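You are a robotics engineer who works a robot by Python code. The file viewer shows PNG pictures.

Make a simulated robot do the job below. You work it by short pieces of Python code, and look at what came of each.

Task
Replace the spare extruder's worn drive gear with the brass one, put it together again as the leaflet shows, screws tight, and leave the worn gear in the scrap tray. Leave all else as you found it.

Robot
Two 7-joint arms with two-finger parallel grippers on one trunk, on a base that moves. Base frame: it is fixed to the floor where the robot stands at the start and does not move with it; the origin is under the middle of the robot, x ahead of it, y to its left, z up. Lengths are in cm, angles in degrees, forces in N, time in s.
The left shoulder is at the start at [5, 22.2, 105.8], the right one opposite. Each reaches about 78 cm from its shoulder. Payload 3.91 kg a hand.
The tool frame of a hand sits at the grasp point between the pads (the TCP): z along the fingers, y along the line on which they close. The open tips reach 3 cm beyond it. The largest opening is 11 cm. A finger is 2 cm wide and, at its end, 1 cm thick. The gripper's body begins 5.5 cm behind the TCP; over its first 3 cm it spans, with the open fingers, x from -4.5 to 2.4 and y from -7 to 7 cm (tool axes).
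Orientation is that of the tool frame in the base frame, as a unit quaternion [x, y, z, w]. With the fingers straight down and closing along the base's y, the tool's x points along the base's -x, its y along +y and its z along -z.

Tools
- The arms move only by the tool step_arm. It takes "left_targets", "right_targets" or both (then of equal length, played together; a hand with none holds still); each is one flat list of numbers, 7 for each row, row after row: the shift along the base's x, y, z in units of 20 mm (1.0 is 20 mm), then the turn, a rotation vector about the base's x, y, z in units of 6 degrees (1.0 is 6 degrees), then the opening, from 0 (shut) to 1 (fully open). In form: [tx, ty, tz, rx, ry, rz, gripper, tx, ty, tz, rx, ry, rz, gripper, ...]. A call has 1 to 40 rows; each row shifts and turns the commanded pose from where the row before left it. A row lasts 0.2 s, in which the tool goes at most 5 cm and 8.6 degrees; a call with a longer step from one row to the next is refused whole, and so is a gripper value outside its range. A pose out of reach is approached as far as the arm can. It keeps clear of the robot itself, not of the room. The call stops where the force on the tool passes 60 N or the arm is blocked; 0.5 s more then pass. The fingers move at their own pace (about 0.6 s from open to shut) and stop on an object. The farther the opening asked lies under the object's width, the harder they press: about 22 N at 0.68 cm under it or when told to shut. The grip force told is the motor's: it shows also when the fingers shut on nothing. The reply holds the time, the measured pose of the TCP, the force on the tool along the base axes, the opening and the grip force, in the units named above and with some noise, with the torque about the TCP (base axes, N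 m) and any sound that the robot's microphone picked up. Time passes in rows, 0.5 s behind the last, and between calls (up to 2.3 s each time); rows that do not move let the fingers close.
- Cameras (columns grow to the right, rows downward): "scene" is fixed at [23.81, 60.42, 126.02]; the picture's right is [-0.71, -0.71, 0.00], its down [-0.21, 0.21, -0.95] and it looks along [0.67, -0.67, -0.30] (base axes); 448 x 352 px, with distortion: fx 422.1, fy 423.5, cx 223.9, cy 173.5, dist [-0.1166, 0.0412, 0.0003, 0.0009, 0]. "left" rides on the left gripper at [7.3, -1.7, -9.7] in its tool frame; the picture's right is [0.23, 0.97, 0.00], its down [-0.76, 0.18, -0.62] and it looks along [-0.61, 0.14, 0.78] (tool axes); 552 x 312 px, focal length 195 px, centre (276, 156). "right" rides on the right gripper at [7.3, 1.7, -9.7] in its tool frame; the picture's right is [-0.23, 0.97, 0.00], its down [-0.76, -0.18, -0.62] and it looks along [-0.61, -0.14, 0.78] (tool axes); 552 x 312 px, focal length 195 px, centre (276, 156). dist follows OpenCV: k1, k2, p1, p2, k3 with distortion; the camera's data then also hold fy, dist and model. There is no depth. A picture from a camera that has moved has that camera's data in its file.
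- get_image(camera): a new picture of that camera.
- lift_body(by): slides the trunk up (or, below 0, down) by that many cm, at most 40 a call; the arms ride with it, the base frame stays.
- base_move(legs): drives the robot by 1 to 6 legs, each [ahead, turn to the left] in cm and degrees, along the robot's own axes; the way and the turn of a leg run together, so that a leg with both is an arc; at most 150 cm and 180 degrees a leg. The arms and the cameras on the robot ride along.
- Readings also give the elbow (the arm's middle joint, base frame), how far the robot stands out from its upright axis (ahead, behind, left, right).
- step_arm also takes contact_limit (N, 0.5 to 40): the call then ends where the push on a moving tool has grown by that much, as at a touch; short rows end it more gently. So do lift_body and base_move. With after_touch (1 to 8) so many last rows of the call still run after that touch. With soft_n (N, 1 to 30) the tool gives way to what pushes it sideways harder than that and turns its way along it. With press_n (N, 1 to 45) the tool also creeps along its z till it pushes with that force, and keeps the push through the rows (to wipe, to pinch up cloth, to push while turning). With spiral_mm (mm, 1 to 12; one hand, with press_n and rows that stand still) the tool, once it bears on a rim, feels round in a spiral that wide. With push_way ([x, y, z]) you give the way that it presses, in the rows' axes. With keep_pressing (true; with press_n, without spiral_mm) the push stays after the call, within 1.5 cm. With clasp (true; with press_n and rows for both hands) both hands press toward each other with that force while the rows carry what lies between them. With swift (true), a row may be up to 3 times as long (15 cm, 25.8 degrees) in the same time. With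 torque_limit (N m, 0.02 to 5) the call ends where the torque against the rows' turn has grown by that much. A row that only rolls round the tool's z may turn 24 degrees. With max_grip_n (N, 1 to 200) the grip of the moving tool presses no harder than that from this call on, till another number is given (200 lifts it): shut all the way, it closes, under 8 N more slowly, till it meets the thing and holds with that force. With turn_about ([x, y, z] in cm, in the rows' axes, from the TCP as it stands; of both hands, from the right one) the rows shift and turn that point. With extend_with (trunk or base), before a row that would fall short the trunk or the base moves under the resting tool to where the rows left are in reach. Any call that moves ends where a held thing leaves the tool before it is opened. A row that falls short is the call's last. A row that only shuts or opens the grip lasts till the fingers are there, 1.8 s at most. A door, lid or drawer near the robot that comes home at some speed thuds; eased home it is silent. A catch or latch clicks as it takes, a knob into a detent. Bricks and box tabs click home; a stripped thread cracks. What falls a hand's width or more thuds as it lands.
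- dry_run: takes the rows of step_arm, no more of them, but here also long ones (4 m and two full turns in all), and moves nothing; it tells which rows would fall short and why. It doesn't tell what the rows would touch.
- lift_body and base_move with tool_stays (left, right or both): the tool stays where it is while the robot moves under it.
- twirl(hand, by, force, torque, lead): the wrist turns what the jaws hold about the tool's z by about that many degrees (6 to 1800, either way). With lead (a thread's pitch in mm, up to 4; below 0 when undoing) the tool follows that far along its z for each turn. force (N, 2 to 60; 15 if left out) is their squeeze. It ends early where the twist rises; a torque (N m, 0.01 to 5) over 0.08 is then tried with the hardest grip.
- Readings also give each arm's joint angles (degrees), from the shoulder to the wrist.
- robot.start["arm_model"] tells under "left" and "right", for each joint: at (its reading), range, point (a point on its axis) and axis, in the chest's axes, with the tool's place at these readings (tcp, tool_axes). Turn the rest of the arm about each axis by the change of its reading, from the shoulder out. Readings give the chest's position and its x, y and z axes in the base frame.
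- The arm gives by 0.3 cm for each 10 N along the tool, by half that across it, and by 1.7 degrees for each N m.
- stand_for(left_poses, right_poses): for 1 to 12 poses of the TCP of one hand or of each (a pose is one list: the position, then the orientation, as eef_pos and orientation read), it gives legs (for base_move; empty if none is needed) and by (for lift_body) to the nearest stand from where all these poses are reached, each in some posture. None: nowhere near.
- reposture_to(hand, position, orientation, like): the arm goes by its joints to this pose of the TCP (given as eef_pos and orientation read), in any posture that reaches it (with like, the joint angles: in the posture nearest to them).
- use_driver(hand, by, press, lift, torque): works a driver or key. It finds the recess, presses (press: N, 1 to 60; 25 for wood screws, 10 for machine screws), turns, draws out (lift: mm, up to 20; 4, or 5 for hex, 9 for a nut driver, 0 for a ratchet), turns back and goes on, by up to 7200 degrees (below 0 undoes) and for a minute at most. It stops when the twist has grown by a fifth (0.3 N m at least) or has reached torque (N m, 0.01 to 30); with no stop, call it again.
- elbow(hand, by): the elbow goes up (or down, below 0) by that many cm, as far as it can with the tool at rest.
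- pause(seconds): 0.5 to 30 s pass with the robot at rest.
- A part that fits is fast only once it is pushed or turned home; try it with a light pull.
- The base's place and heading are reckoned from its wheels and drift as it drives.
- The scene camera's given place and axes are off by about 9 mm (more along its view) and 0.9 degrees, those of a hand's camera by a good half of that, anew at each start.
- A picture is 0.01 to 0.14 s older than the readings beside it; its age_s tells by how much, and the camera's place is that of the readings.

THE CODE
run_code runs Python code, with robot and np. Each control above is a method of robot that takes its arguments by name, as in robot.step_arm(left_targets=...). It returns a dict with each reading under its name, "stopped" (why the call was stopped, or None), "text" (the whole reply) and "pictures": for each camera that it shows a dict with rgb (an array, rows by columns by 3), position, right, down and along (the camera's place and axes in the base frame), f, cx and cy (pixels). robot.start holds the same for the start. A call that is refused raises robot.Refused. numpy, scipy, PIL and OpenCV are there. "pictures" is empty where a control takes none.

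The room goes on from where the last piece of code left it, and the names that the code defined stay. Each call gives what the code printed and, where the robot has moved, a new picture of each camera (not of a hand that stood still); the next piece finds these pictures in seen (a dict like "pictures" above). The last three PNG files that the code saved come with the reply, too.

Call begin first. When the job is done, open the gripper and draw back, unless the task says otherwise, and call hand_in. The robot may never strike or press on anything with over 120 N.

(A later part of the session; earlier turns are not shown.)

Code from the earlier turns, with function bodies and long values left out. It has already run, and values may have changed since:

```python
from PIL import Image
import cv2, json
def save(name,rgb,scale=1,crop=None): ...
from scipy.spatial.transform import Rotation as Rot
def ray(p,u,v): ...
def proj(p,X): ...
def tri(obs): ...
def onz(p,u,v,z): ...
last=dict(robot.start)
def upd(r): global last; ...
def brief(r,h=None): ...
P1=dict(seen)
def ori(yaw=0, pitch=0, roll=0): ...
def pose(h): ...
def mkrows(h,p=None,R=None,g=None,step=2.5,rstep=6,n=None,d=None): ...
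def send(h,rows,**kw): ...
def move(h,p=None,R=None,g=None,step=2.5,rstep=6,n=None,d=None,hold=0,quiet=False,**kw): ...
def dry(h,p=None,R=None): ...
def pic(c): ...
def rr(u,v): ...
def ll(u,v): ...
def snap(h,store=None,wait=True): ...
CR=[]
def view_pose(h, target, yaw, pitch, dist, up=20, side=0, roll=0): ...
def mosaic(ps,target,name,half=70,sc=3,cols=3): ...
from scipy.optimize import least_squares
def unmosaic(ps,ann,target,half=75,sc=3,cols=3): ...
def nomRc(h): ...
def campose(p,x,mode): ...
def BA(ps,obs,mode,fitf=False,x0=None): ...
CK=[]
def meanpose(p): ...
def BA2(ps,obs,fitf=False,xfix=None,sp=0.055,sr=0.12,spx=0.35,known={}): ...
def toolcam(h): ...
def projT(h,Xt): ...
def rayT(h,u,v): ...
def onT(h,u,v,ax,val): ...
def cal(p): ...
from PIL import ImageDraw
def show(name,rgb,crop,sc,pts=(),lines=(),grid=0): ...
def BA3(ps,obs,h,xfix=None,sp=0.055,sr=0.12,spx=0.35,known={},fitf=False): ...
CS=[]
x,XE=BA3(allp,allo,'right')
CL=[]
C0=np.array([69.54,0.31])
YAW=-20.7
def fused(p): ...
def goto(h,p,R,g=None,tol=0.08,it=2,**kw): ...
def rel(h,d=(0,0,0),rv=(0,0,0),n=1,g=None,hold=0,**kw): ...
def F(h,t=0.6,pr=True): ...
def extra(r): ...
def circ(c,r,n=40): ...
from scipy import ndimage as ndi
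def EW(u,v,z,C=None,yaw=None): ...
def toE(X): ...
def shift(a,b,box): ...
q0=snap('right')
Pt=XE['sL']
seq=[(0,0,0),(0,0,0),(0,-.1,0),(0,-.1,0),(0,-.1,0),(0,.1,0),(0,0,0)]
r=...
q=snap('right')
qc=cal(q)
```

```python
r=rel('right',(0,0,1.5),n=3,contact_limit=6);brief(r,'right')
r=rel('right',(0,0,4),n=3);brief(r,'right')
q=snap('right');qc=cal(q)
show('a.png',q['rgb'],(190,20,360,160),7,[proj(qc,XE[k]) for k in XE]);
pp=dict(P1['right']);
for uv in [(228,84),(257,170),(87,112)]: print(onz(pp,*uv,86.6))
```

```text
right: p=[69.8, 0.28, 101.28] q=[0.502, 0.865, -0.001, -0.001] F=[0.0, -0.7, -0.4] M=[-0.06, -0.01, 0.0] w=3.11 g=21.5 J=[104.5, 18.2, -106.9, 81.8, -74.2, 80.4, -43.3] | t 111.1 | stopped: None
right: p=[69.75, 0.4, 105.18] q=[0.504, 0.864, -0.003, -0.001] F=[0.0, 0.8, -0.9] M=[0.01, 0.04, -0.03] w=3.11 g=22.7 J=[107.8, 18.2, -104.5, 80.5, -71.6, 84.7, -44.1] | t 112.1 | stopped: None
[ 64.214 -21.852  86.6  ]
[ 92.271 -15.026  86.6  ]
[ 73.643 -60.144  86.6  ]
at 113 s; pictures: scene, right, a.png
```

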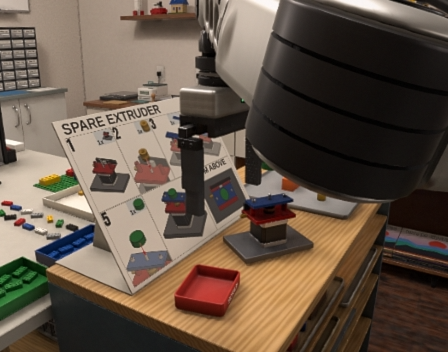

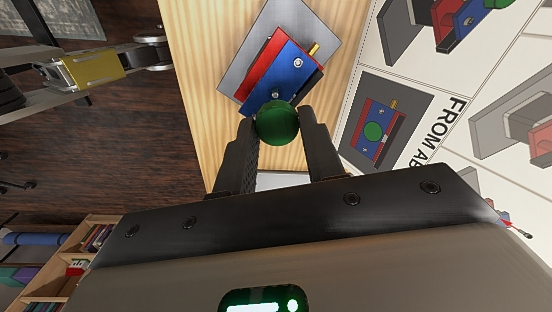

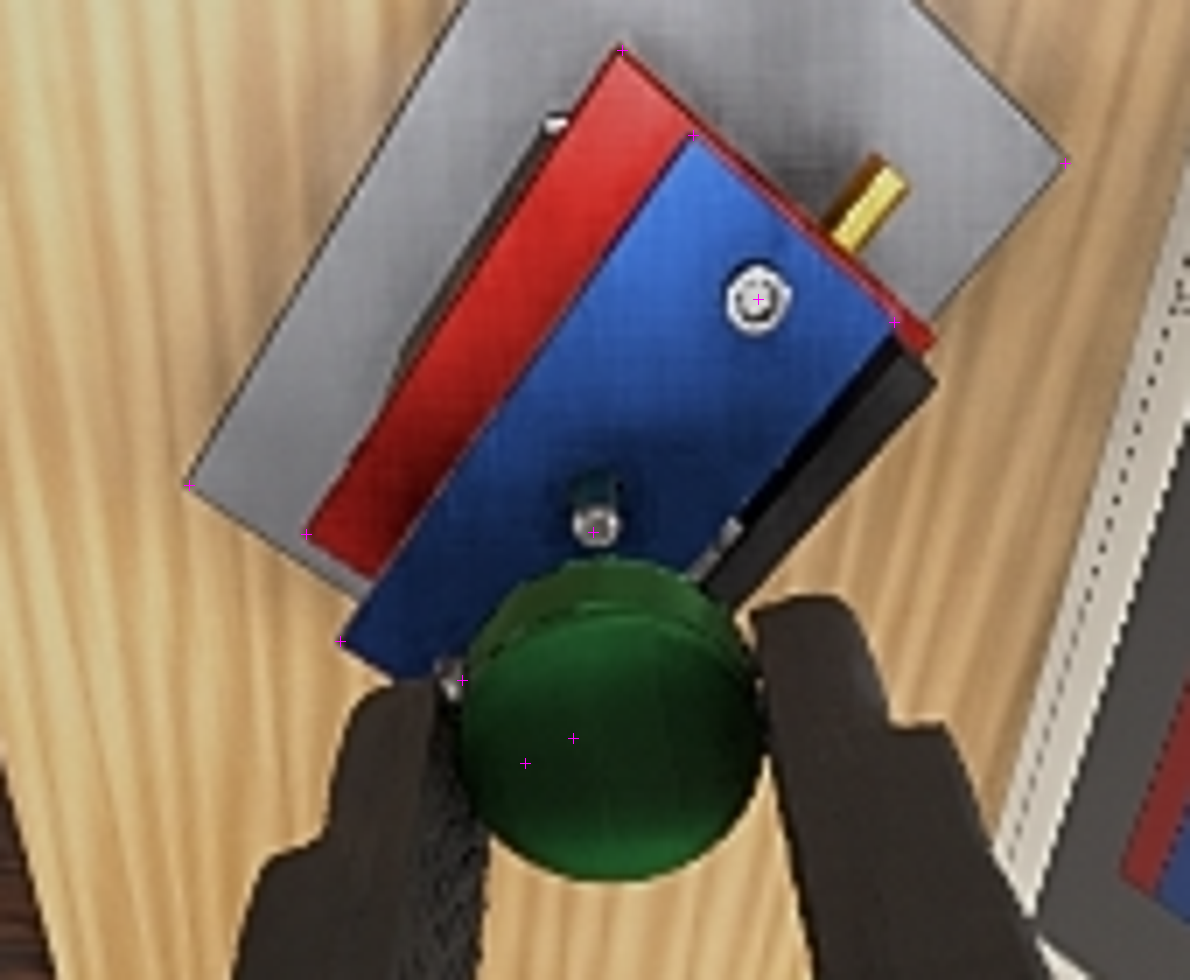

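```python
r=move('right',[72,-20,105],ori(-30,0))
r=move('right',[73,-38,97],ori(-20,0))
q=goto('right',[73,-38,91.2],ori(-20,0),it=1)
r=rel('right',(0,0,-2.5),n=16,contact_limit=2.5);brief(r,'right');extra(r);F('right')
```

```text
right: p=[71.9, -20.13, 104.9] q=[0.259, 0.966, 0.001, 0.001] F=[0.1, 0.0, 0.1] M=[0.02, -0.05, 0.03] w=3.11 g=21.6 J=[111.6, 53.0, -107.2, 99.6, -77.4, 88.0, -89.4] | t 114.9 | stopped: None
right: p=[73.13, -38.11, 97.13] q=[0.171, 0.985, 0.001, 0.0] F=[0.3, -0.1, -0.1] M=[-0.03, 0.02, -0.02] w=3.1 g=21.9 J=[107.3, 76.6, -113.4, 95.8, -86.7, 83.0, -125.9] | t 117.6 | stopped: None
right at [ 73.103 -37.904  91.217] err [-0.103 -0.096 -0.017] [ 0.25  -0.329  0.211] F [-0.33, -0.48, -0.26] J [100.8, 74.3, -117.6, 94.0, -88.3, 73.1, -124.9]
right: p=[73.14, -38.02, 89.52] q=[0.175, 0.985, -0.003, -0.002] F=[0.0, -0.2, 0.3] M=[0.0, 0.02, 0.0] w=3.1 g=22.7 J=[98.3, 73.6, -118.0, 92.8, -88.6, 70.3, -125.2] | t 123.2 | stopped: stopped in row 12 (right hand): the force on the tool changed by as much as was asked; the commanded pose now lies on the row's line, as far along as the tool got
  >> right joints allow a turn about the tool's z of: [290.0, -40.0]
  >> stopped in row 12 (right hand): the force on the tool changed by as much as was asked; the commanded pose now lies on the row's line, as far along as the tool got
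right p [73.14, -38.03, 89.52] meanF [-0.45  0.    0.21] M [0.01, -0.01, -0.02] w 3.1 g 22.5
at 124 s; pictures: scene, right
```

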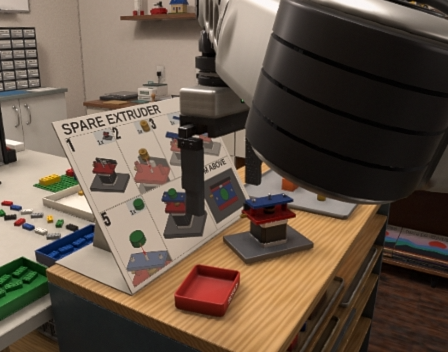

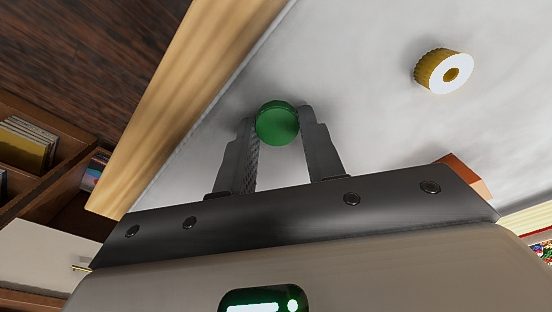

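```python
qKnobMat=snap('right');KnobMat=fused(qKnobMat)[0];print(KnobMat)
r=rel('right',g=4.8/11,hold=3)
r=rel('right',(0,0,4),n=3);qq=snap('right')
r=move('right',[74,-36,106],ori(-5,0),g=5/11)
def yellowmask(p,near,thr=60):
    im=cv2.resize(p['rgb'],None,fx=4,fy=4,interpolation=cv2.INTER_CUBIC)
    hsv=cv2.cvtColor(im,cv2.COLOR_RGB2HSV)
    m=(hsv[...,0]>=20)&(hsv[...,0]<=35)&(hsv[...,1]>thr)&(hsv[...,2]>50)
    m=ndi.binary_opening(m,iterations=2)
    lab,n=ndi.label(m);u,v=(np.array(near)*4).astype(int);return lab==lab[v,u]
ang=np.linspace(0,2*np.pi,24,endpoint=False);DIRS=np.c_[np.cos(ang),np.sin(ang)]
sph=Rot.random(150,random_state=0).apply([0,0,1])
def handlepts(z):
    c=z[:3];R=Rot.from_euler('zyx',[z[3],z[4],z[5]],degrees=True);L,W,H,rr_=z[6:10]
    cs=np.array([[a*(L/2-rr_),b*(W/2-rr_),d*(H/2-rr_)] for a in(-1,1) for b in(-1,1) for d in(-1,1)])
    return c+R.apply((cs[:,None]+rr_*sph[None]).reshape(-1,3))
def projN(p,X):
    d=X-p['position'];c=np.c_[d@p['right'],d@p['down'],d@p['along']];return 194.8*c[:,:2]/c[:,2:]+[276,156]
ends=unmosaic(CK,[dict(n=(228,487),f=(300,598)),dict(n=(950,462),f=(949,566)),dict(n=(277,1268),f=(438,1345)),dict(n=(880,1150),f=(962,1382))],[82,-28,90],half=90,sc=4,cols=2)
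for nm in 'nf': print(tri([(cal(CK[i]),u,v) for i,n,u,v in ends if n==nm]))
```

```text
[ 73.071 -38.059  89.487]
right: p=[73.84, -35.88, 106.13] q=[0.046, 0.999, 0.0, 0.002] F=[0.5, 0.0, 0.3] M=[-0.01, 0.0, -0.01] w=5.0 g=0.2 J=[113.5, 72.6, -106.2, 93.9, -82.8, 95.6, -137.9] | t 129.4 | stopped: None
(array([ 83.44 , -32.698,  96.186]), [0.07, 0.17, 0.17, 0.03])
(array([ 90.018, -31.097,  95.964]), [0.08, 0.01, 0.01, 0.07])
at 129 s; pictures: scene, right
```

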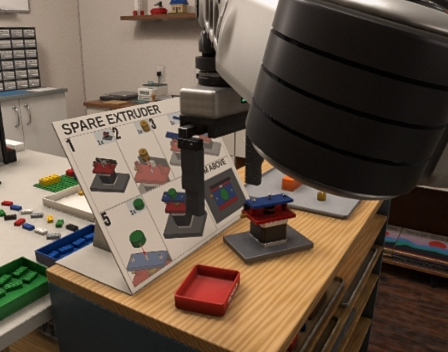

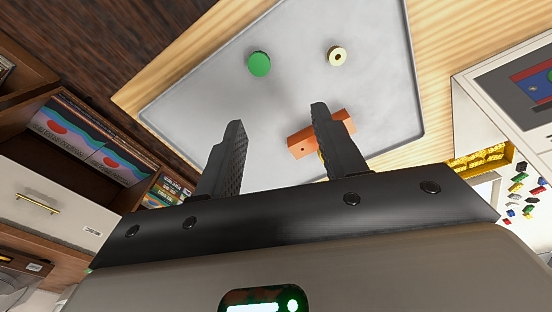

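```python
def bapic(p):
    M=p['Rc_ba'].as_matrix();q=dict(p);q.update(position=p['c_ba'],right=M[:,0],down=M[:,1],along=M[:,2]);return q
KB=[bapic(p) for p in CK]
sup=[];masks=[]
for p in KB:
    m=yellowmask(p,proj(p,[86.73,-31.9,96.1]),thr=95);masks.append(m)
    vv,uu=np.nonzero(m);P=np.c_[uu+.5,vv+.5]/4;sup.append((P@DIRS.T).max(0))
    print(m.sum()/16)
def res(z):
    X=handlepts(z)
    return np.r_[np.concatenate([(projN(p,X)@DIRS.T).max(0)-s_ for p,s_ in zip(KB,sup)]),z[5]*0.05]
sol=least_squares(res,[86.73,-31.9,96.1,13.7,1,0,7,1.4,1.4,.4],loss='cauchy',f_scale=0.5);print(sol.x,np.median(abs(sol.fun)))
T=[]
for p in KB:
    u,v=np.round(proj(p,[86.6,-32,93.5])).astype(int);P=projN(p,handlepts(sol.x));hull=cv2.convexHull(P.astype(np.float32))[:,0]
    T.append(show('t.png',p['rgb'],(u-45,v-45,u+45,v+45),7,[proj(p,XE['hM'])],[list(hull)+[hull[0]],[proj(p,XE['hM']),proj(p,sol.x[:3])]]))
M=Image.new('RGB',(1260,1260))
for i,t in enumerate(T): M.paste(t,((i%2)*630,(i//2)*630))
M.save('a.png')
import os;os.remove('t.png')
dry('right',[86.7,-31.9,98],ori(14,0))
```

```text
170441.25
170446.3125
552.75
965.8125
[ 86.728 -31.902  96.222  13.765   1.355  -3.433   7.378   1.414   1.347
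   0.41 ] 0.7137906817264934
right hand would fall short: row 4 (row 4: joint 7 at its end (1 is at the shoulder); short by 0.4 cm and 0.0 degrees; another posture of the arm reaches the last pose; with extend_with the robot looks for a place from which the rows are in reach)
at 129 s; pictures: scene, a.png
```

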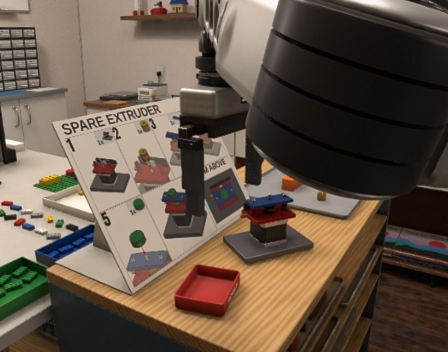

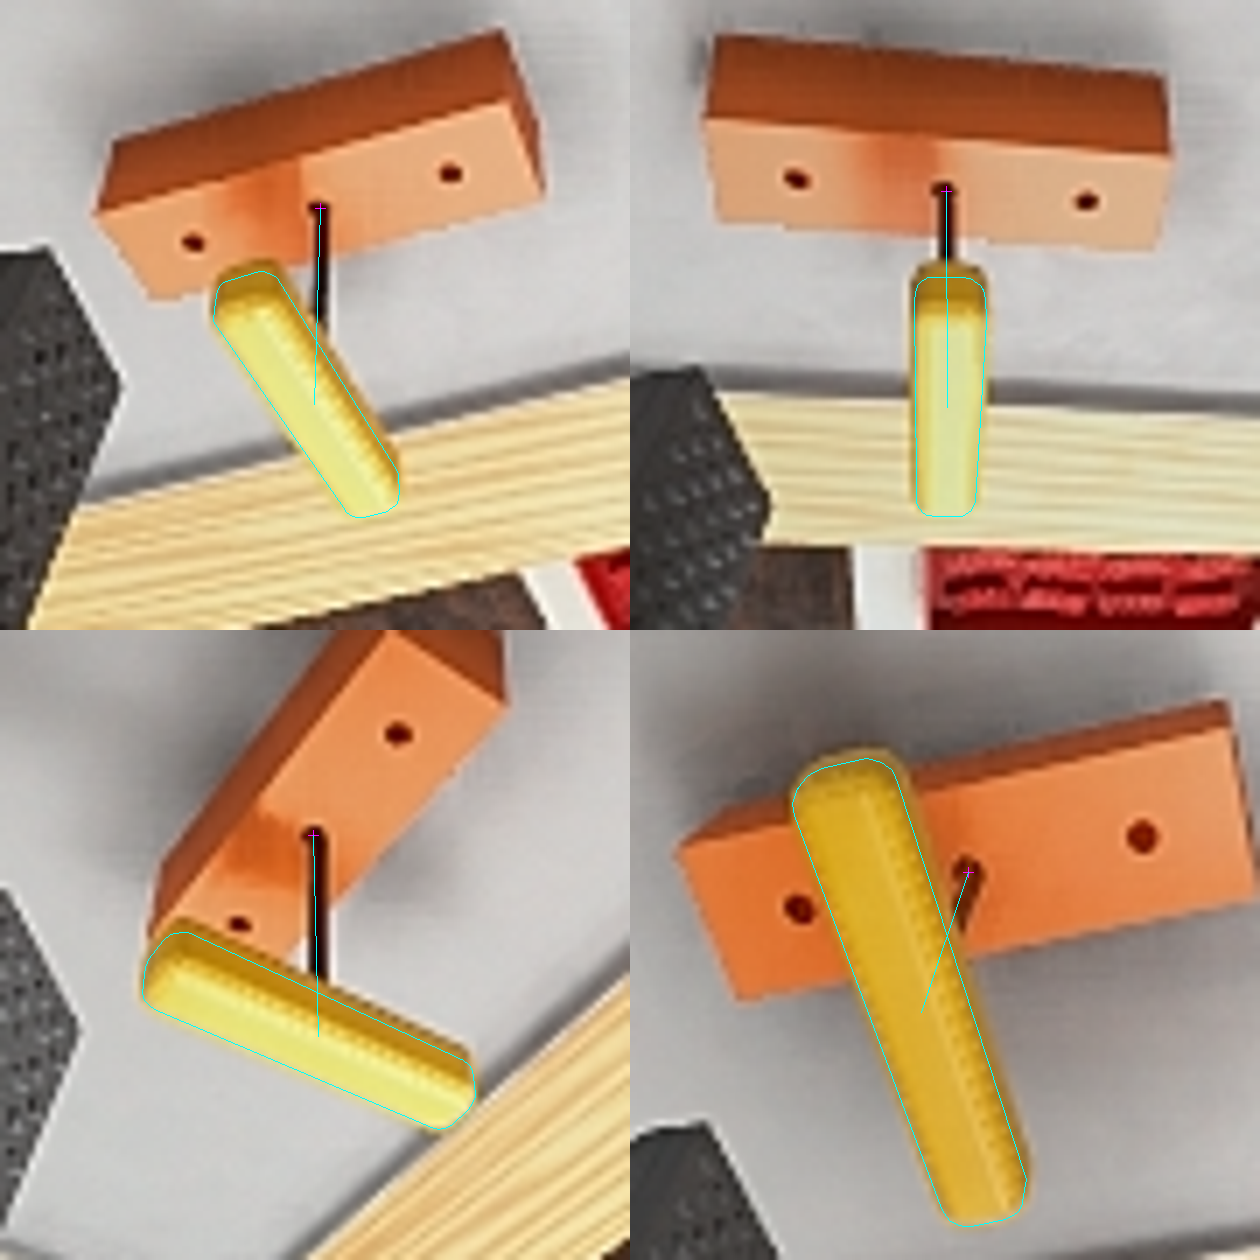

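```python
KH=np.array([86.72,-31.88,96.1]);kax=np.array([0.038,0.038,1]);kax/=np.linalg.norm(kax)
def tilt_to(R,up):
    z=R.apply([0,0,-1]);a=np.cross(z,up);return Rot.from_rotvec(a/np.linalg.norm(a)*np.arcsin(np.linalg.norm(a)))*R if np.linalg.norm(a)>1e-9 else R
RK=tilt_to(ori(13.8-180,0),kax)
move('right',[80,-33,106],ori(-90,0),g=4/11)
q=goto('right',KH+kax*6,RK)
qc=cal(q)
hp=handlepts(np.r_[KH,13.8,2.7,-1.6,7.5,1.6,1.6,.4]);hull=cv2.convexHull(projN(qc,hp).astype(np.float32))[:,0]
show('a.png',q['rgb'],(190,20,360,160),7,[proj(qc,XE[k]) for k in XE if k[0] in 'ho'],[list(hull)+[hull[0]]]);
```

```text
right: p=[80.16, -33.16, 106.14] q=[0.707, 0.707, -0.002, 0.0] F=[0.4, -0.7, 0.1] M=[0.0, 0.0, -0.03] w=3.98 g=0.0 J=[112.3, 58.3, -110.5, 75.3, -78.6, 91.9, -58.8] | t 132.8 | stopped: None
right at [ 86.905 -31.62  102.15 ] err [ 0.043 -0.032 -0.058] [ 0.099  0.418 -0.17 ] F [-0.04, -0.25, 0.64] J [101.9, 41.0, -111.1, 45.9, -75.9, 89.4, 5.2]
at 138 s; pictures: scene, right, a.png
```

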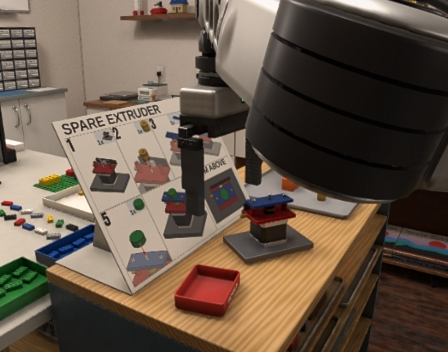

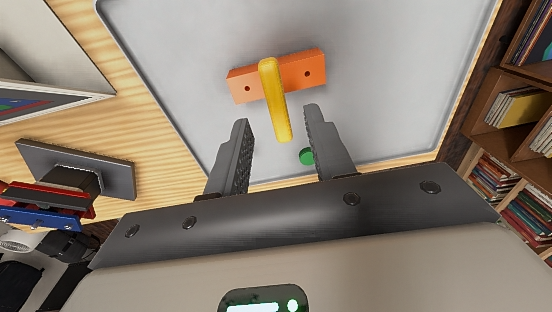

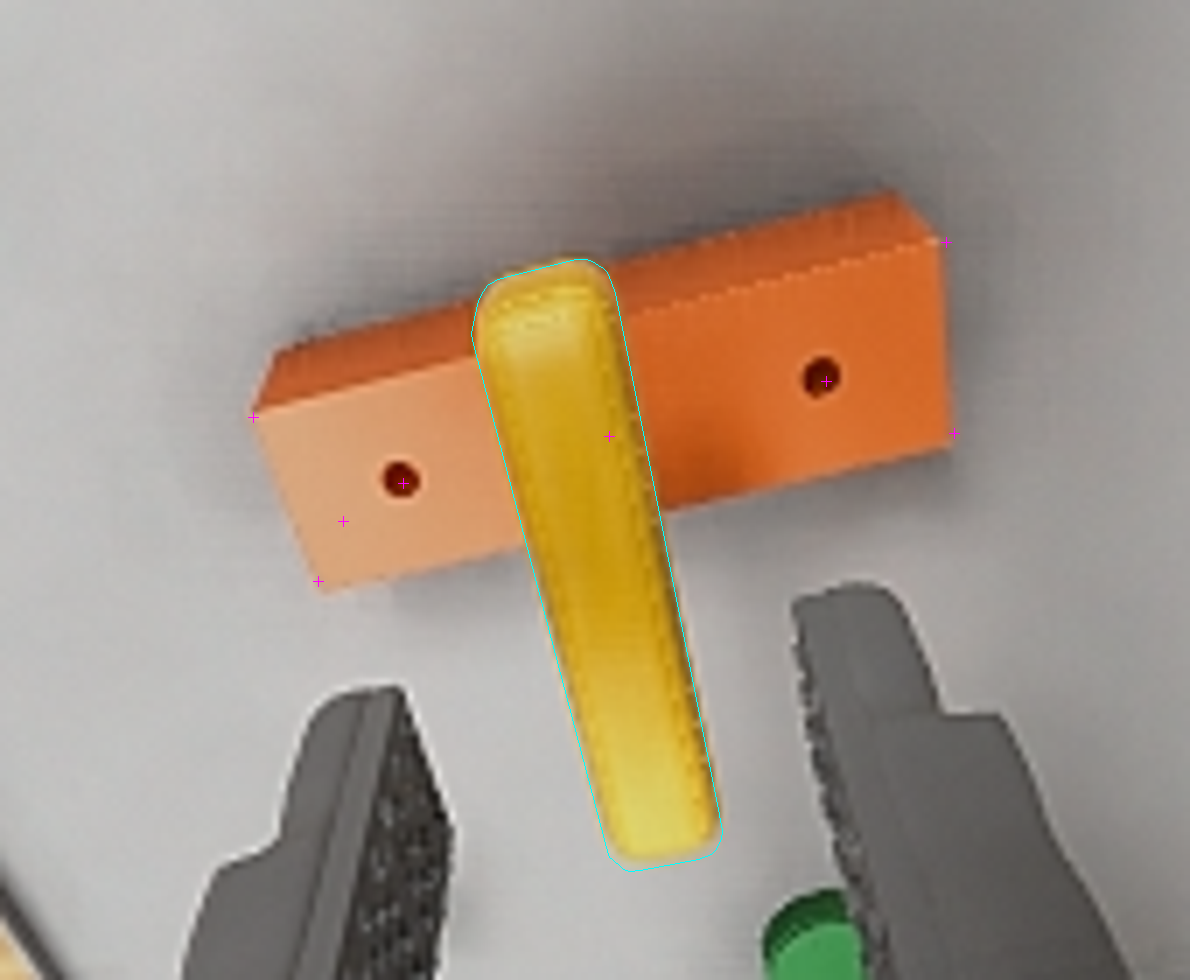

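```python
q=goto('right',KH+kax*0.5,RK,contact_limit=5)
r=rel('right',g=0,hold=5,max_grip_n=200);brief(r,'right');extra(r)
F('right');qKey=snap('right');KeyPose=fused(qKey);print(KeyPose[0])
qc=cal(qKey);hull=cv2.convexHull(projN(qc,hp).astype(np.float32))[:,0]
show('a.png',qKey['rgb'],(190,40,360,190),7,[proj(qc,XE[k]) for k in XE if k[0] in 'ho'],[list(hull)+[hull[0]]]);
```

```text
right at [ 86.742 -32.012  96.485] err [-0.003  0.151  0.115] [-0.24  -0.004 -0.086] F [-0.13, -0.26, -0.1] J [97.7, 41.0, -115.1, 46.0, -72.8, 82.6, 4.4]
right: p=[86.74, -31.89, 96.53] q=[0.992, 0.121, -0.021, 0.015] F=[-0.1, -0.6, 0.3] M=[0.04, 0.01, -0.01] w=1.51 g=22.0 J=[97.7, 41.0, -115.1, 46.0, -72.8, 82.6, 4.4] | t 145.1 | stopped: None
  >> right joints allow a turn about the tool's z of: [170.0, -170.0]
right p [86.74, -31.89, 96.53] meanF [-0.2 -0.1  0.1] M [0.01, 0.01, -0.01] w 1.51 g 22.0
[ 86.732 -31.936  96.48 ]
at 146 s; pictures: scene, right, a.png
```

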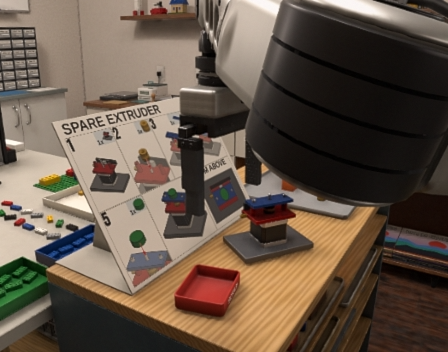

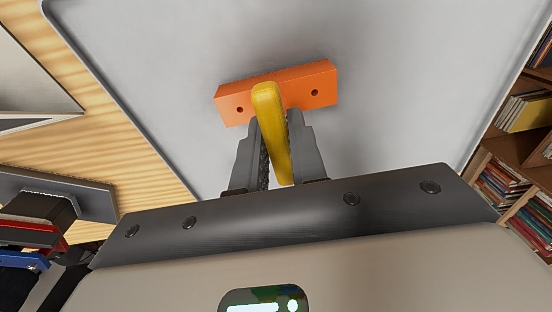

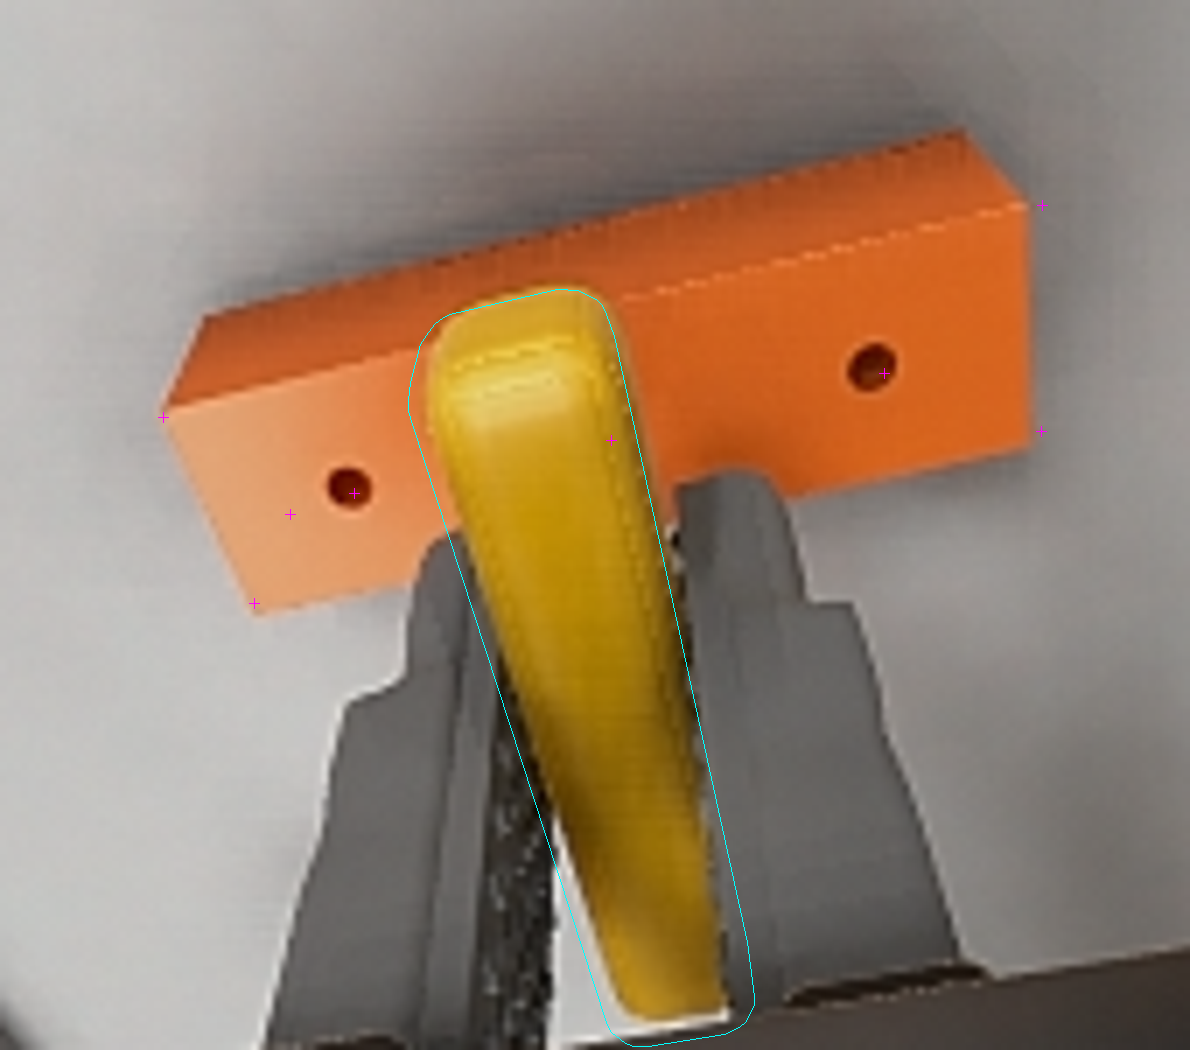

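```python
r=rel('right',kax*4,n=8,contact_limit=6);brief(r,'right');extra(r)
r=rel('right',(0,0,9),n=5);brief(r,'right')
q=snap('right')
show('a.png',q['rgb'],(230,60,330,160),10,[projT('right',[0,0,z]) for z in (6,8,10)]);
pL,RL=view_pose('left',[69.5,0.3,97.5],-50,55,22,up=15);print(pL,pL+RL.apply([7.3,-1.7,-9.7]))
dry('left',pL,RL)
```

```text
right: p=[86.8, -31.88, 100.61] q=[0.992, 0.121, -0.021, 0.015] F=[0.2, -0.6, -0.5] M=[0.02, 0.01, 0.01] w=1.51 g=22.1 J=[101.6, 40.5, -114.3, 44.8, -73.0, 87.4, 3.9] | t 148.3 | stopped: None
  >> right joints allow a turn about the tool's z of: [170.0, -170.0]
right: p=[86.92, -31.89, 109.56] q=[0.992, 0.122, -0.021, 0.015] F=[-0.4, 0.0, 0.0] M=[-0.01, 0.01, 0.0] w=1.51 g=21.9 J=[109.3, 36.9, -112.7, 37.9, -73.4, 98.2, 0.9] | t 149.8 | stopped: None
[ 63.272   7.208 102.467] [ 54.171  15.41  102.051]
every row is in reach
at 150 s; pictures: scene, right, a.png
```

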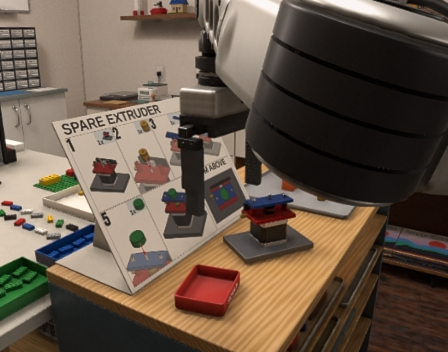

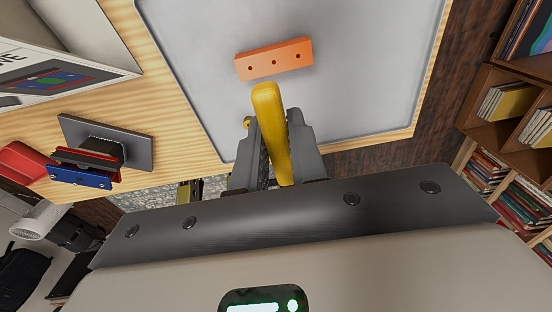

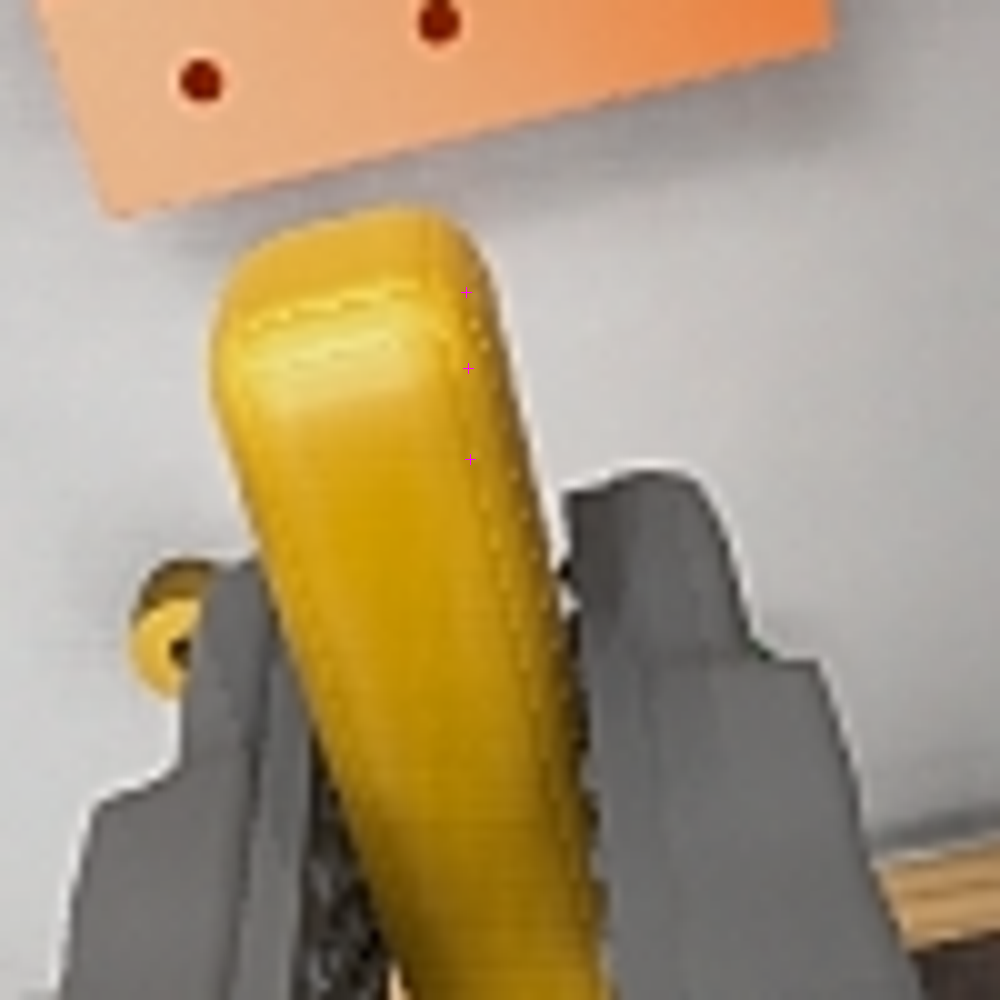

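```python
pL,RL=np.array([62.,9,101.]),ori(-48,60)
move('left',[58,16,106],ori(-30,40),quiet=True)
move('left',pL,RL,contact_limit=8)
move('right',[76,-15,110],ori(-110,0))
q=goto('right',[68.4,-2.85,108.5],ori(-110,0),it=1)
l=snap('left');lc=cal(l)
t,R=fused(q)
show('a.png',l['rgb'],(200,30,360,180),7,[proj(lc,XE[k]) for k in XE if k[0] in 'csr']+[proj(lc,t+R.apply([0,0,z])) for z in (4,6,8,10)]);
```

```text
left: p=[61.93, 8.95, 100.62] q=[0.353, 0.792, -0.205, 0.454] F=[-0.3, -0.1, -0.2] M=[-0.02, -0.01, 0.01] w=11.0 g=0.0 J=[76.8, 53.5, -91.2, 119.8, -108.2, 24.1, -173.5] | t 156.9 | stopped: None
right: p=[75.92, -15.17, 110.26] q=[0.819, 0.573, -0.003, 0.0] F=[0.1, 0.1, -0.2] M=[0.03, 0.01, -0.01] w=1.51 g=22.0 J=[114.1, 39.2, -106.5, 81.9, -71.5, 92.2, -13.5] | t 159.3 | stopped: None
right at [ 68.515  -2.814 108.574] err [-0.115 -0.036 -0.074] [-0.159  0.176 -0.367] F [-0.21, -0.12, -0.01] J [112.4, 24.2, -104.1, 88.1, -69.5, 86.4, 6.6]
at 163 s; pictures: scene, right, left, a.png
```

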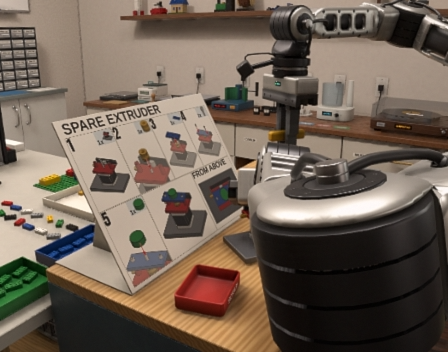

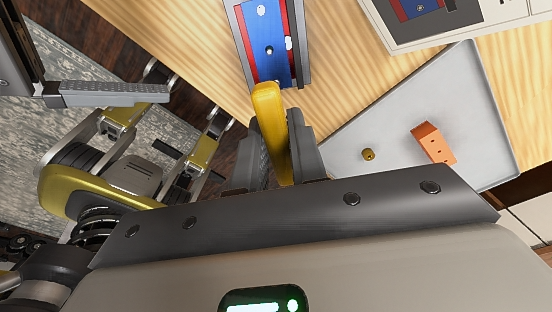

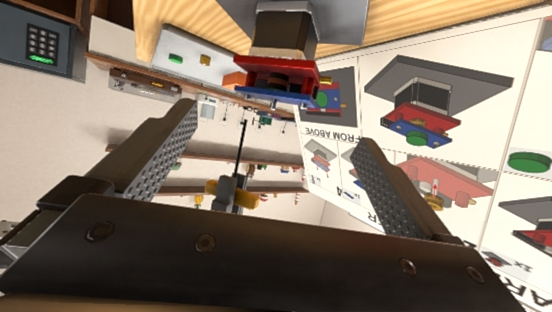

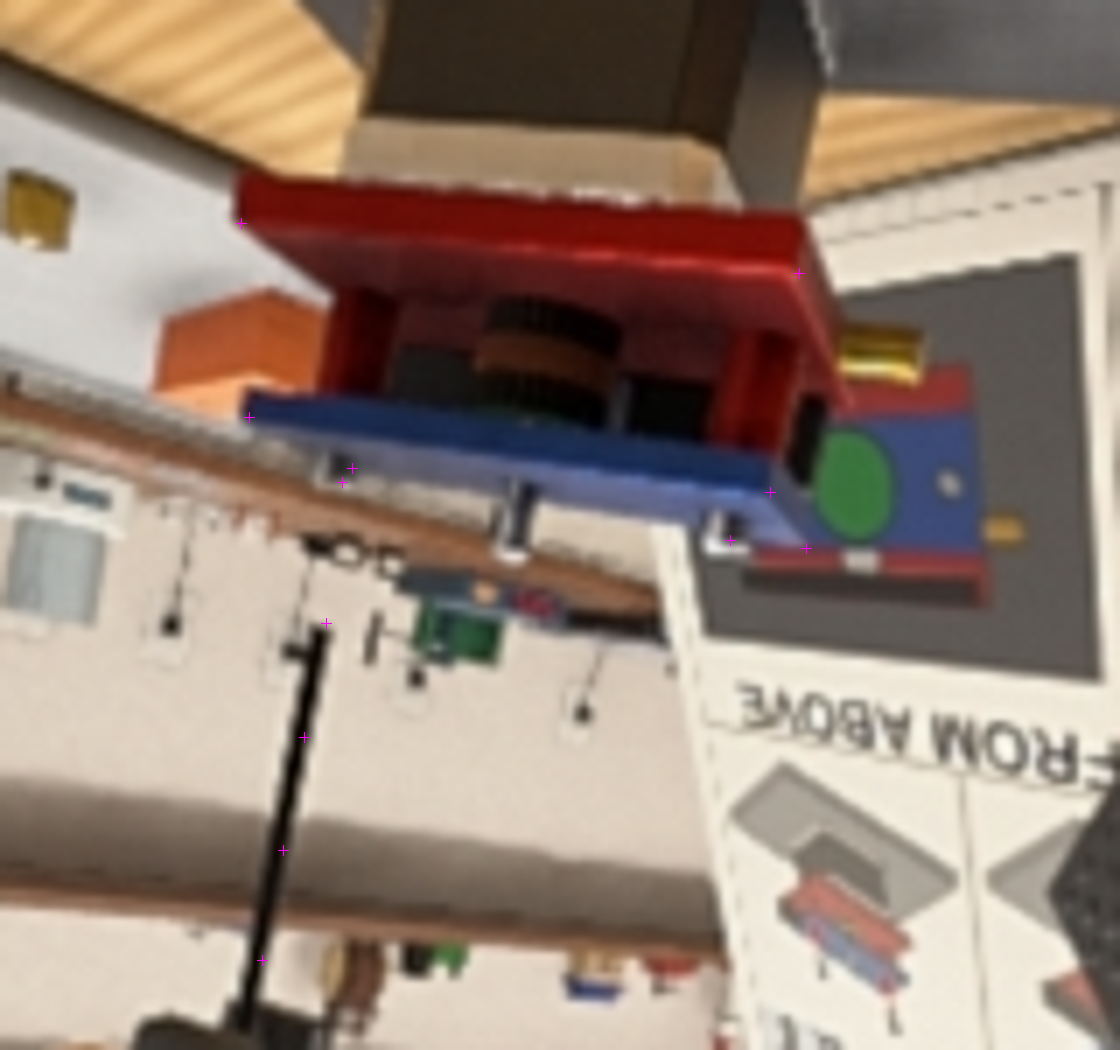

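```python
print(last['left_elbow'],last['right_elbow'])
def shaft_meas(l,t,R,zs=np.linspace(4.5,9.3,13),half=5):
    lc=cal(l);g=l['rgb'].astype(float).mean(2);out=[]
    for z in zs:
        u,v=proj(lc,t+R.apply([0,0,z]))
        us=u+np.linspace(-half,half,41)
        pr=ndi.map_coordinates(g,[np.full_like(us,v-.5),us-.5],order=1)
        m=pr.min();k=pr.argmin();thr=m+0.5*(np.percentile(pr,75)-m)
        a=k
        while a>0 and pr[a]<thr:a-=1
        b=k
        while b<40 and pr[b]<thr:b+=1
        w=np.clip(thr-pr[a:b+1],0,None);uc=(us[a:b+1]*w).sum()/w.sum()
        out.append((z,uc,v,uc-u))
    return np.array(out)
KM=[]
for yaw in (-110,-20,-200,-110):
    if KM: move('right',[68.4,-2.85,108.5],ori(yaw if abs(yaw+110)>1 and len(KM)<2 else -110,0),quiet=True,rstep=8)
    if len(KM)==2: move('right',[68.4,-2.85,108.5],ori(yaw,0),quiet=True,rstep=8)
    q=snap('right');l=snap('left',wait=False);t,R=fused(q)
    m=shaft_meas(l,t,R);KM.append((q,l,m));print(yaw,t,last['right_joint angles'],np.polyfit(m[:,0]-9.9,m[:,3],1),m[:,3].round(1))
```

```text
[31.75, 42.11, 114.32] [59.96, -30.44, 128.37]
-110 [ 68.519  -2.819 108.574] [112.4, 24.2, -104.1, 88.1, -69.5, 86.4, 6.6] [ 0.033 -0.693] [-0.9 -0.9 -0.8 -0.8 -0.9 -0.8 -0.7 -0.7 -0.8 -0.7 -0.7 -0.7 -0.9]
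-20 [ 68.214  -2.751 108.549] [107.0, 25.2, -95.9, 88.7, -75.0, 91.8, -80.7] [-0.113 -2.283] [-1.8 -1.6 -1.7 -1.8 -1.9 -2.  -1.9 -2.1 -2.  -2.  -2.2 -2.1 -2.3]
-200 [ 68.505  -2.79  108.541] [119.4, 22.0, -113.8, 87.8, -62.1, 80.5, 93.8] [ 0.087 -0.21 ] [-0.6 -0.7 -0.6 -0.4 -0.6 -0.6 -0.4 -0.5 -0.4 -0.3 -0.4 -0.3 -0.2]
-110 [ 68.417  -3.04  108.636] [112.8, 24.7, -104.3, 88.6, -69.3, 86.3, 6.8] [ 0.062 -0.365] [-0.8 -0.6 -0.7 -0.6 -0.6 -0.6 -0.5 -0.5 -0.5 -0.5 -0.4 -0.4 -0.5]
at 176 s; pictures: scene
```

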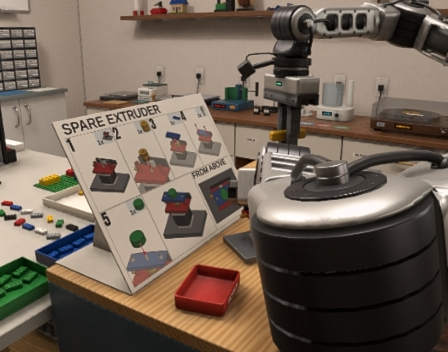

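```python
BOX=dict(base=[-7.33,7.33,-4.85,4.85,86.1,87.3],motor=[-2.1,2.1,-2.1,2.1,87.3,92.4],red=[-4.23,4.23,-2.8,2.8,92.37,93.17],cover=[-4.24,4.24,-1.75,1.75,95.22,95.72],lever=[-5.1,4.0,2.0,2.8,93.2,94.9])
def E2W(P):
    a=np.radians(YAW);P=np.atleast_2d(P)
    return np.c_[C0[0]-np.sin(a)*P[:,0]+np.cos(a)*P[:,1],C0[1]+np.cos(a)*P[:,0]+np.sin(a)*P[:,1],P[:,2]]
def hitbox(c,P,b,m=0.12):
    lo=np.array(b[0::2])-m;hi=np.array(b[1::2])+m;d=P-c
    t1=(lo-c)/d;t2=(hi-c)/d
    tn=np.minimum(t1,t2).max(1);tf=np.maximum(t1,t2).min(1)
    return (tn<tf)&(tn<0.999)&(tf>0)
def edge_samples(c,use,occ):
    S=[]
    for nm in use:
        b=BOX[nm]
        for side in range(4):
            ax=side//2;val=b[side];out=(c[ax]<val) if side%2==0 else (c[ax]>val)
            z=b[4] if out else b[5]
            o=1-ax;ts=np.arange(b[2*o]+0.25,b[2*o+1]-0.2,0.2 if nm!='base' else 0.4)
            P=np.zeros((len(ts),3));P[:,ax]=val;P[:,o]=ts;P[:,2]=z
            T=np.zeros(3);T[o]=1
            ok=np.ones(len(P),bool)
            for k in occ:
                if k!=nm: ok&=~hitbox(c,P,BOX[k])
            for p_ in P[ok]: S.append((nm,side,bool(out),p_,T))
    return S
def toolocc(p,Pw,extra_boxes=()):
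    t,R=fused(p);Pt=R.inv().apply(Pw-t);c=toolcam(p['hand'])[1];w=p['w']/2
    bx=[[-1,1,w,w+1.1,-6,3],[-1,1,-w-1.1,-w,-6,3],[-1,1,w,w+1.5,-6,1],[-1,1,-w-1.5,-w,-6,1],[-4.5,2.4,-7,7,-9,-5.5]]+list(extra_boxes)
    m=np.zeros(len(Pw),bool)
    for b in bx: m|=hitbox(c,Pt,b,0.2)
    return m
def track(p,use=('base','red','cover'),occ=None,xb=(),name=None,rng=(4,2.5,1.5),pr=True,sp=0.15,sr=0.25):
    occ=occ or (tuple(use)+('motor','lever'))
    q=cal(p);Rc0=Rot.from_matrix(np.array([q['right'],q['down'],q['along']]).T);c0=q['position']
    S=edge_samples(toE(c0),use,occ)
    Pw=E2W(np.array([s_[3] for s_ in S]));Pw2=E2W(np.array([s_[3]+0.1*s_[4] for s_ in S]))
    keep=~toolocc(p,Pw,xb);S=[s_ for s_,k in zip(S,keep) if k];Pw=Pw[keep];Pw2=Pw2[keep]
    img=ndi.gaussian_filter(np.sqrt(p['rgb'].astype(float)),(0.5,0.5,0))
    def pj(z,P):
        Rc=Rot.from_rotvec(z[3:],degrees=True)*Rc0;cc=Rc.inv().apply(P-c0-z[:3]);return 194.8*cc[:,:2]/cc[:,2:]+[276,156]
    z=np.zeros(6)
    for rg in rng:
        U=pj(z,Pw);T=pj(z,Pw2)-U;T/=np.linalg.norm(T,axis=1)[:,None];N=np.c_[-T[:,1],T[:,0]]
        ss=np.arange(-rg-.5,rg+.51,0.125)
        prof=0
        for dt in(-1,0,1):
            Q=U[:,None]+ss[None,:,None]*N[:,None]+dt*T[:,None]-.5
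            prof=prof+np.stack([ndi.map_coordinates(img[...,k],[Q[...,1],Q[...,0]],order=1,mode='nearest') for k in range(3)],-1)/3
        gr=np.linalg.norm(prof[:,8:]-prof[:,:-8],axis=2);s2=ss[4:-4]
        gr=ndi.gaussian_filter1d(gr,2,axis=1,mode='nearest')
        k=gr.argmax(1);ok=(gr.max(1)>0.8)&(k>0)&(k<len(s2)-1)&(U[:,0]>3)&(U[:,0]<549)&(U[:,1]>3)&(U[:,1]<309)
        M=U+s2[k][:,None]*N
        f=lambda z:np.r_[((pj(z,Pw[ok])-M[ok])*N[ok]).sum(1)/1.2,z[:3]/sp,z[3:]/sr]
        sol=least_squares(f,z,loss='cauchy',f_scale=0.5 ,x_scale=[.1]*3+[.3]*3)
        f2=lambda z:np.r_[((pj(z,Pw[ok])-M[ok])*N[ok]).sum(1)*wts/1.2,z[:3]/sp,z[3:]/sr]
        r_=sol.fun[:-6]*1.2;wts=1/np.sqrt(1+(r_/0.5)**2)
        z=least_squares(f2,sol.x,x_scale=[.1]*3+[.3]*3).x
    r_=((pj(z,Pw[ok])-M[ok])*N[ok]).sum(1)
    Rc=Rot.from_rotvec(z[3:],degrees=True)*Rc0;c=c0+z[:3];Rt,ct=toolcam(p['hand']);R=Rc*Rt.inv();t=c-R.apply(ct)
    Mx=Rc.as_matrix();o=dict(p);o.update(position=c,right=Mx[:,0],down=Mx[:,1],along=Mx[:,2],t=t,Rt=R)
    o['dbg']=([s_ for s_,k in zip(S,ok) if k],M[ok],N[ok],Pw[ok])
    if pr: print('track n',ok.sum(),'med',np.median(abs(r_)).round(2),'tcp',t,'d',t-fused(p)[0],'rot',z[3:])
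    if name:
        u,v=np.round(proj(o,[*C0,94])).astype(int)
        im=Image.fromarray(p['rgb']).crop((u-90,v-75,u+90,v+75)).resize((1260,1050),Image.BICUBIC);d=ImageDraw.Draw(im)
        for a,b in zip(pj(z,Pw[ok]),M[ok]):
            a=(a-[u-90,v-75])*7;b=(b-[u-90,v-75])*7
            d.ellipse([a[0]-1,a[1]-1,a[0]+1,a[1]+1],fill=(0,255,255));d.line([*a,*b],fill=(255,0,255))
        im.save(name)
    return o
def refit_boxes(views):
    acc={}
    for p in views:
        o=track(p,pr=False);S,M,N,Pw=o['dbg']
        for s_,m,n,pw in zip(S,M,N,Pw):
            ax=s_[1]//2;e=np.zeros(3);e[ax]=0.01;U=proj(o,pw)
            ju=(proj(o,E2W(s_[3]+e)[0])-U)@n/0.01;jz=(proj(o,pw+[0,0,.01])-U)@n/0.01
            acc.setdefault(s_[0],[]).append((s_[1],4 if s_[2] else 5,ju,jz,(m-U)@n))
    for nm,L_ in acc.items():
        A=np.zeros((len(L_),6));b=np.array([l[4] for l in L_])
        for i,l in enumerate(L_): A[i,l[0]]=l[2];A[i,l[1]]=l[3]
        d=least_squares(lambda d:np.r_[A@d-b,d*5],np.zeros(6),loss='cauchy',f_scale=0.4).x
        BOX[nm]=list(np.array(BOX[nm])+d);print(nm,np.array(BOX[nm]))
KNOB=[-1.6,1.6,-1.6,1.6,95.9,97.15]
for it in range(3): refit_boxes(CR+CL+CS[:1])
for p in CR[:4]+CL[:3]: o=track(p)
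o=track(CR[3],name='a.png')
```

```text
base [-7.408  7.318 -4.843  4.914 86.642 87.316]
red [-4.227  4.239 -2.837  2.8   92.438 93.134]
cover [-4.238  4.248 -1.732  1.743 95.139 95.76 ]
base [-7.431  7.306 -4.84   4.932 86.865 87.35 ]
red [-4.221  4.237 -2.852  2.8   92.463 93.153]
cover [-4.247  4.258 -1.724  1.754 95.11  95.754]
base [-7.437  7.299 -4.841  4.938 87.024 87.37 ]
red [-4.223  4.238 -2.859  2.8   92.471 93.152]
cover [-4.255  4.264 -1.719  1.762 95.099 95.746]
track n 200 med 0.28 tcp [ 72.779  -1.003 102.898] d [-0.041 -0.019  0.035] rot [-0.087 -0.313 -0.03 ]
track n 209 med 0.27 tcp [ 69.838  -1.614 105.447] d [ 0.016  0.028 -0.164] rot [ 0.029 -0.129  0.01 ]
track n 270 med 0.18 tcp [ 72.115  -1.6   104.474] d [-0.054  0.     0.004] rot [ 0.02   0.109 -0.078]
track n 201 med 0.22 tcp [ 72.015   0.274 104.977] d [-0.115  0.028 -0.015] rot [ 0.007 -0.041 -0.136]
track n 195 med 0.24 tcp [ 66.547   1.049 107.11 ] d [ 0.019  0.023 -0.107] rot [0.093 0.167 0.103]
track n 186 med 0.19 tcp [ 70.974  -0.187 104.534] d [-0.093  0.062 -0.138] rot [ 0.01  -0.006  0.014]
track n 218 med 0.2 tcp [ 70.619  -0.604 104.991] d [-0.07  -0.015 -0.106] rot [ 0.054 -0.067  0.029]
track n 201 med 0.22 tcp [ 72.015   0.274 104.977] d [-0.115  0.028 -0.015] rot [ 0.007 -0.041 -0.136]
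at 176 s; pictures: a.png
```

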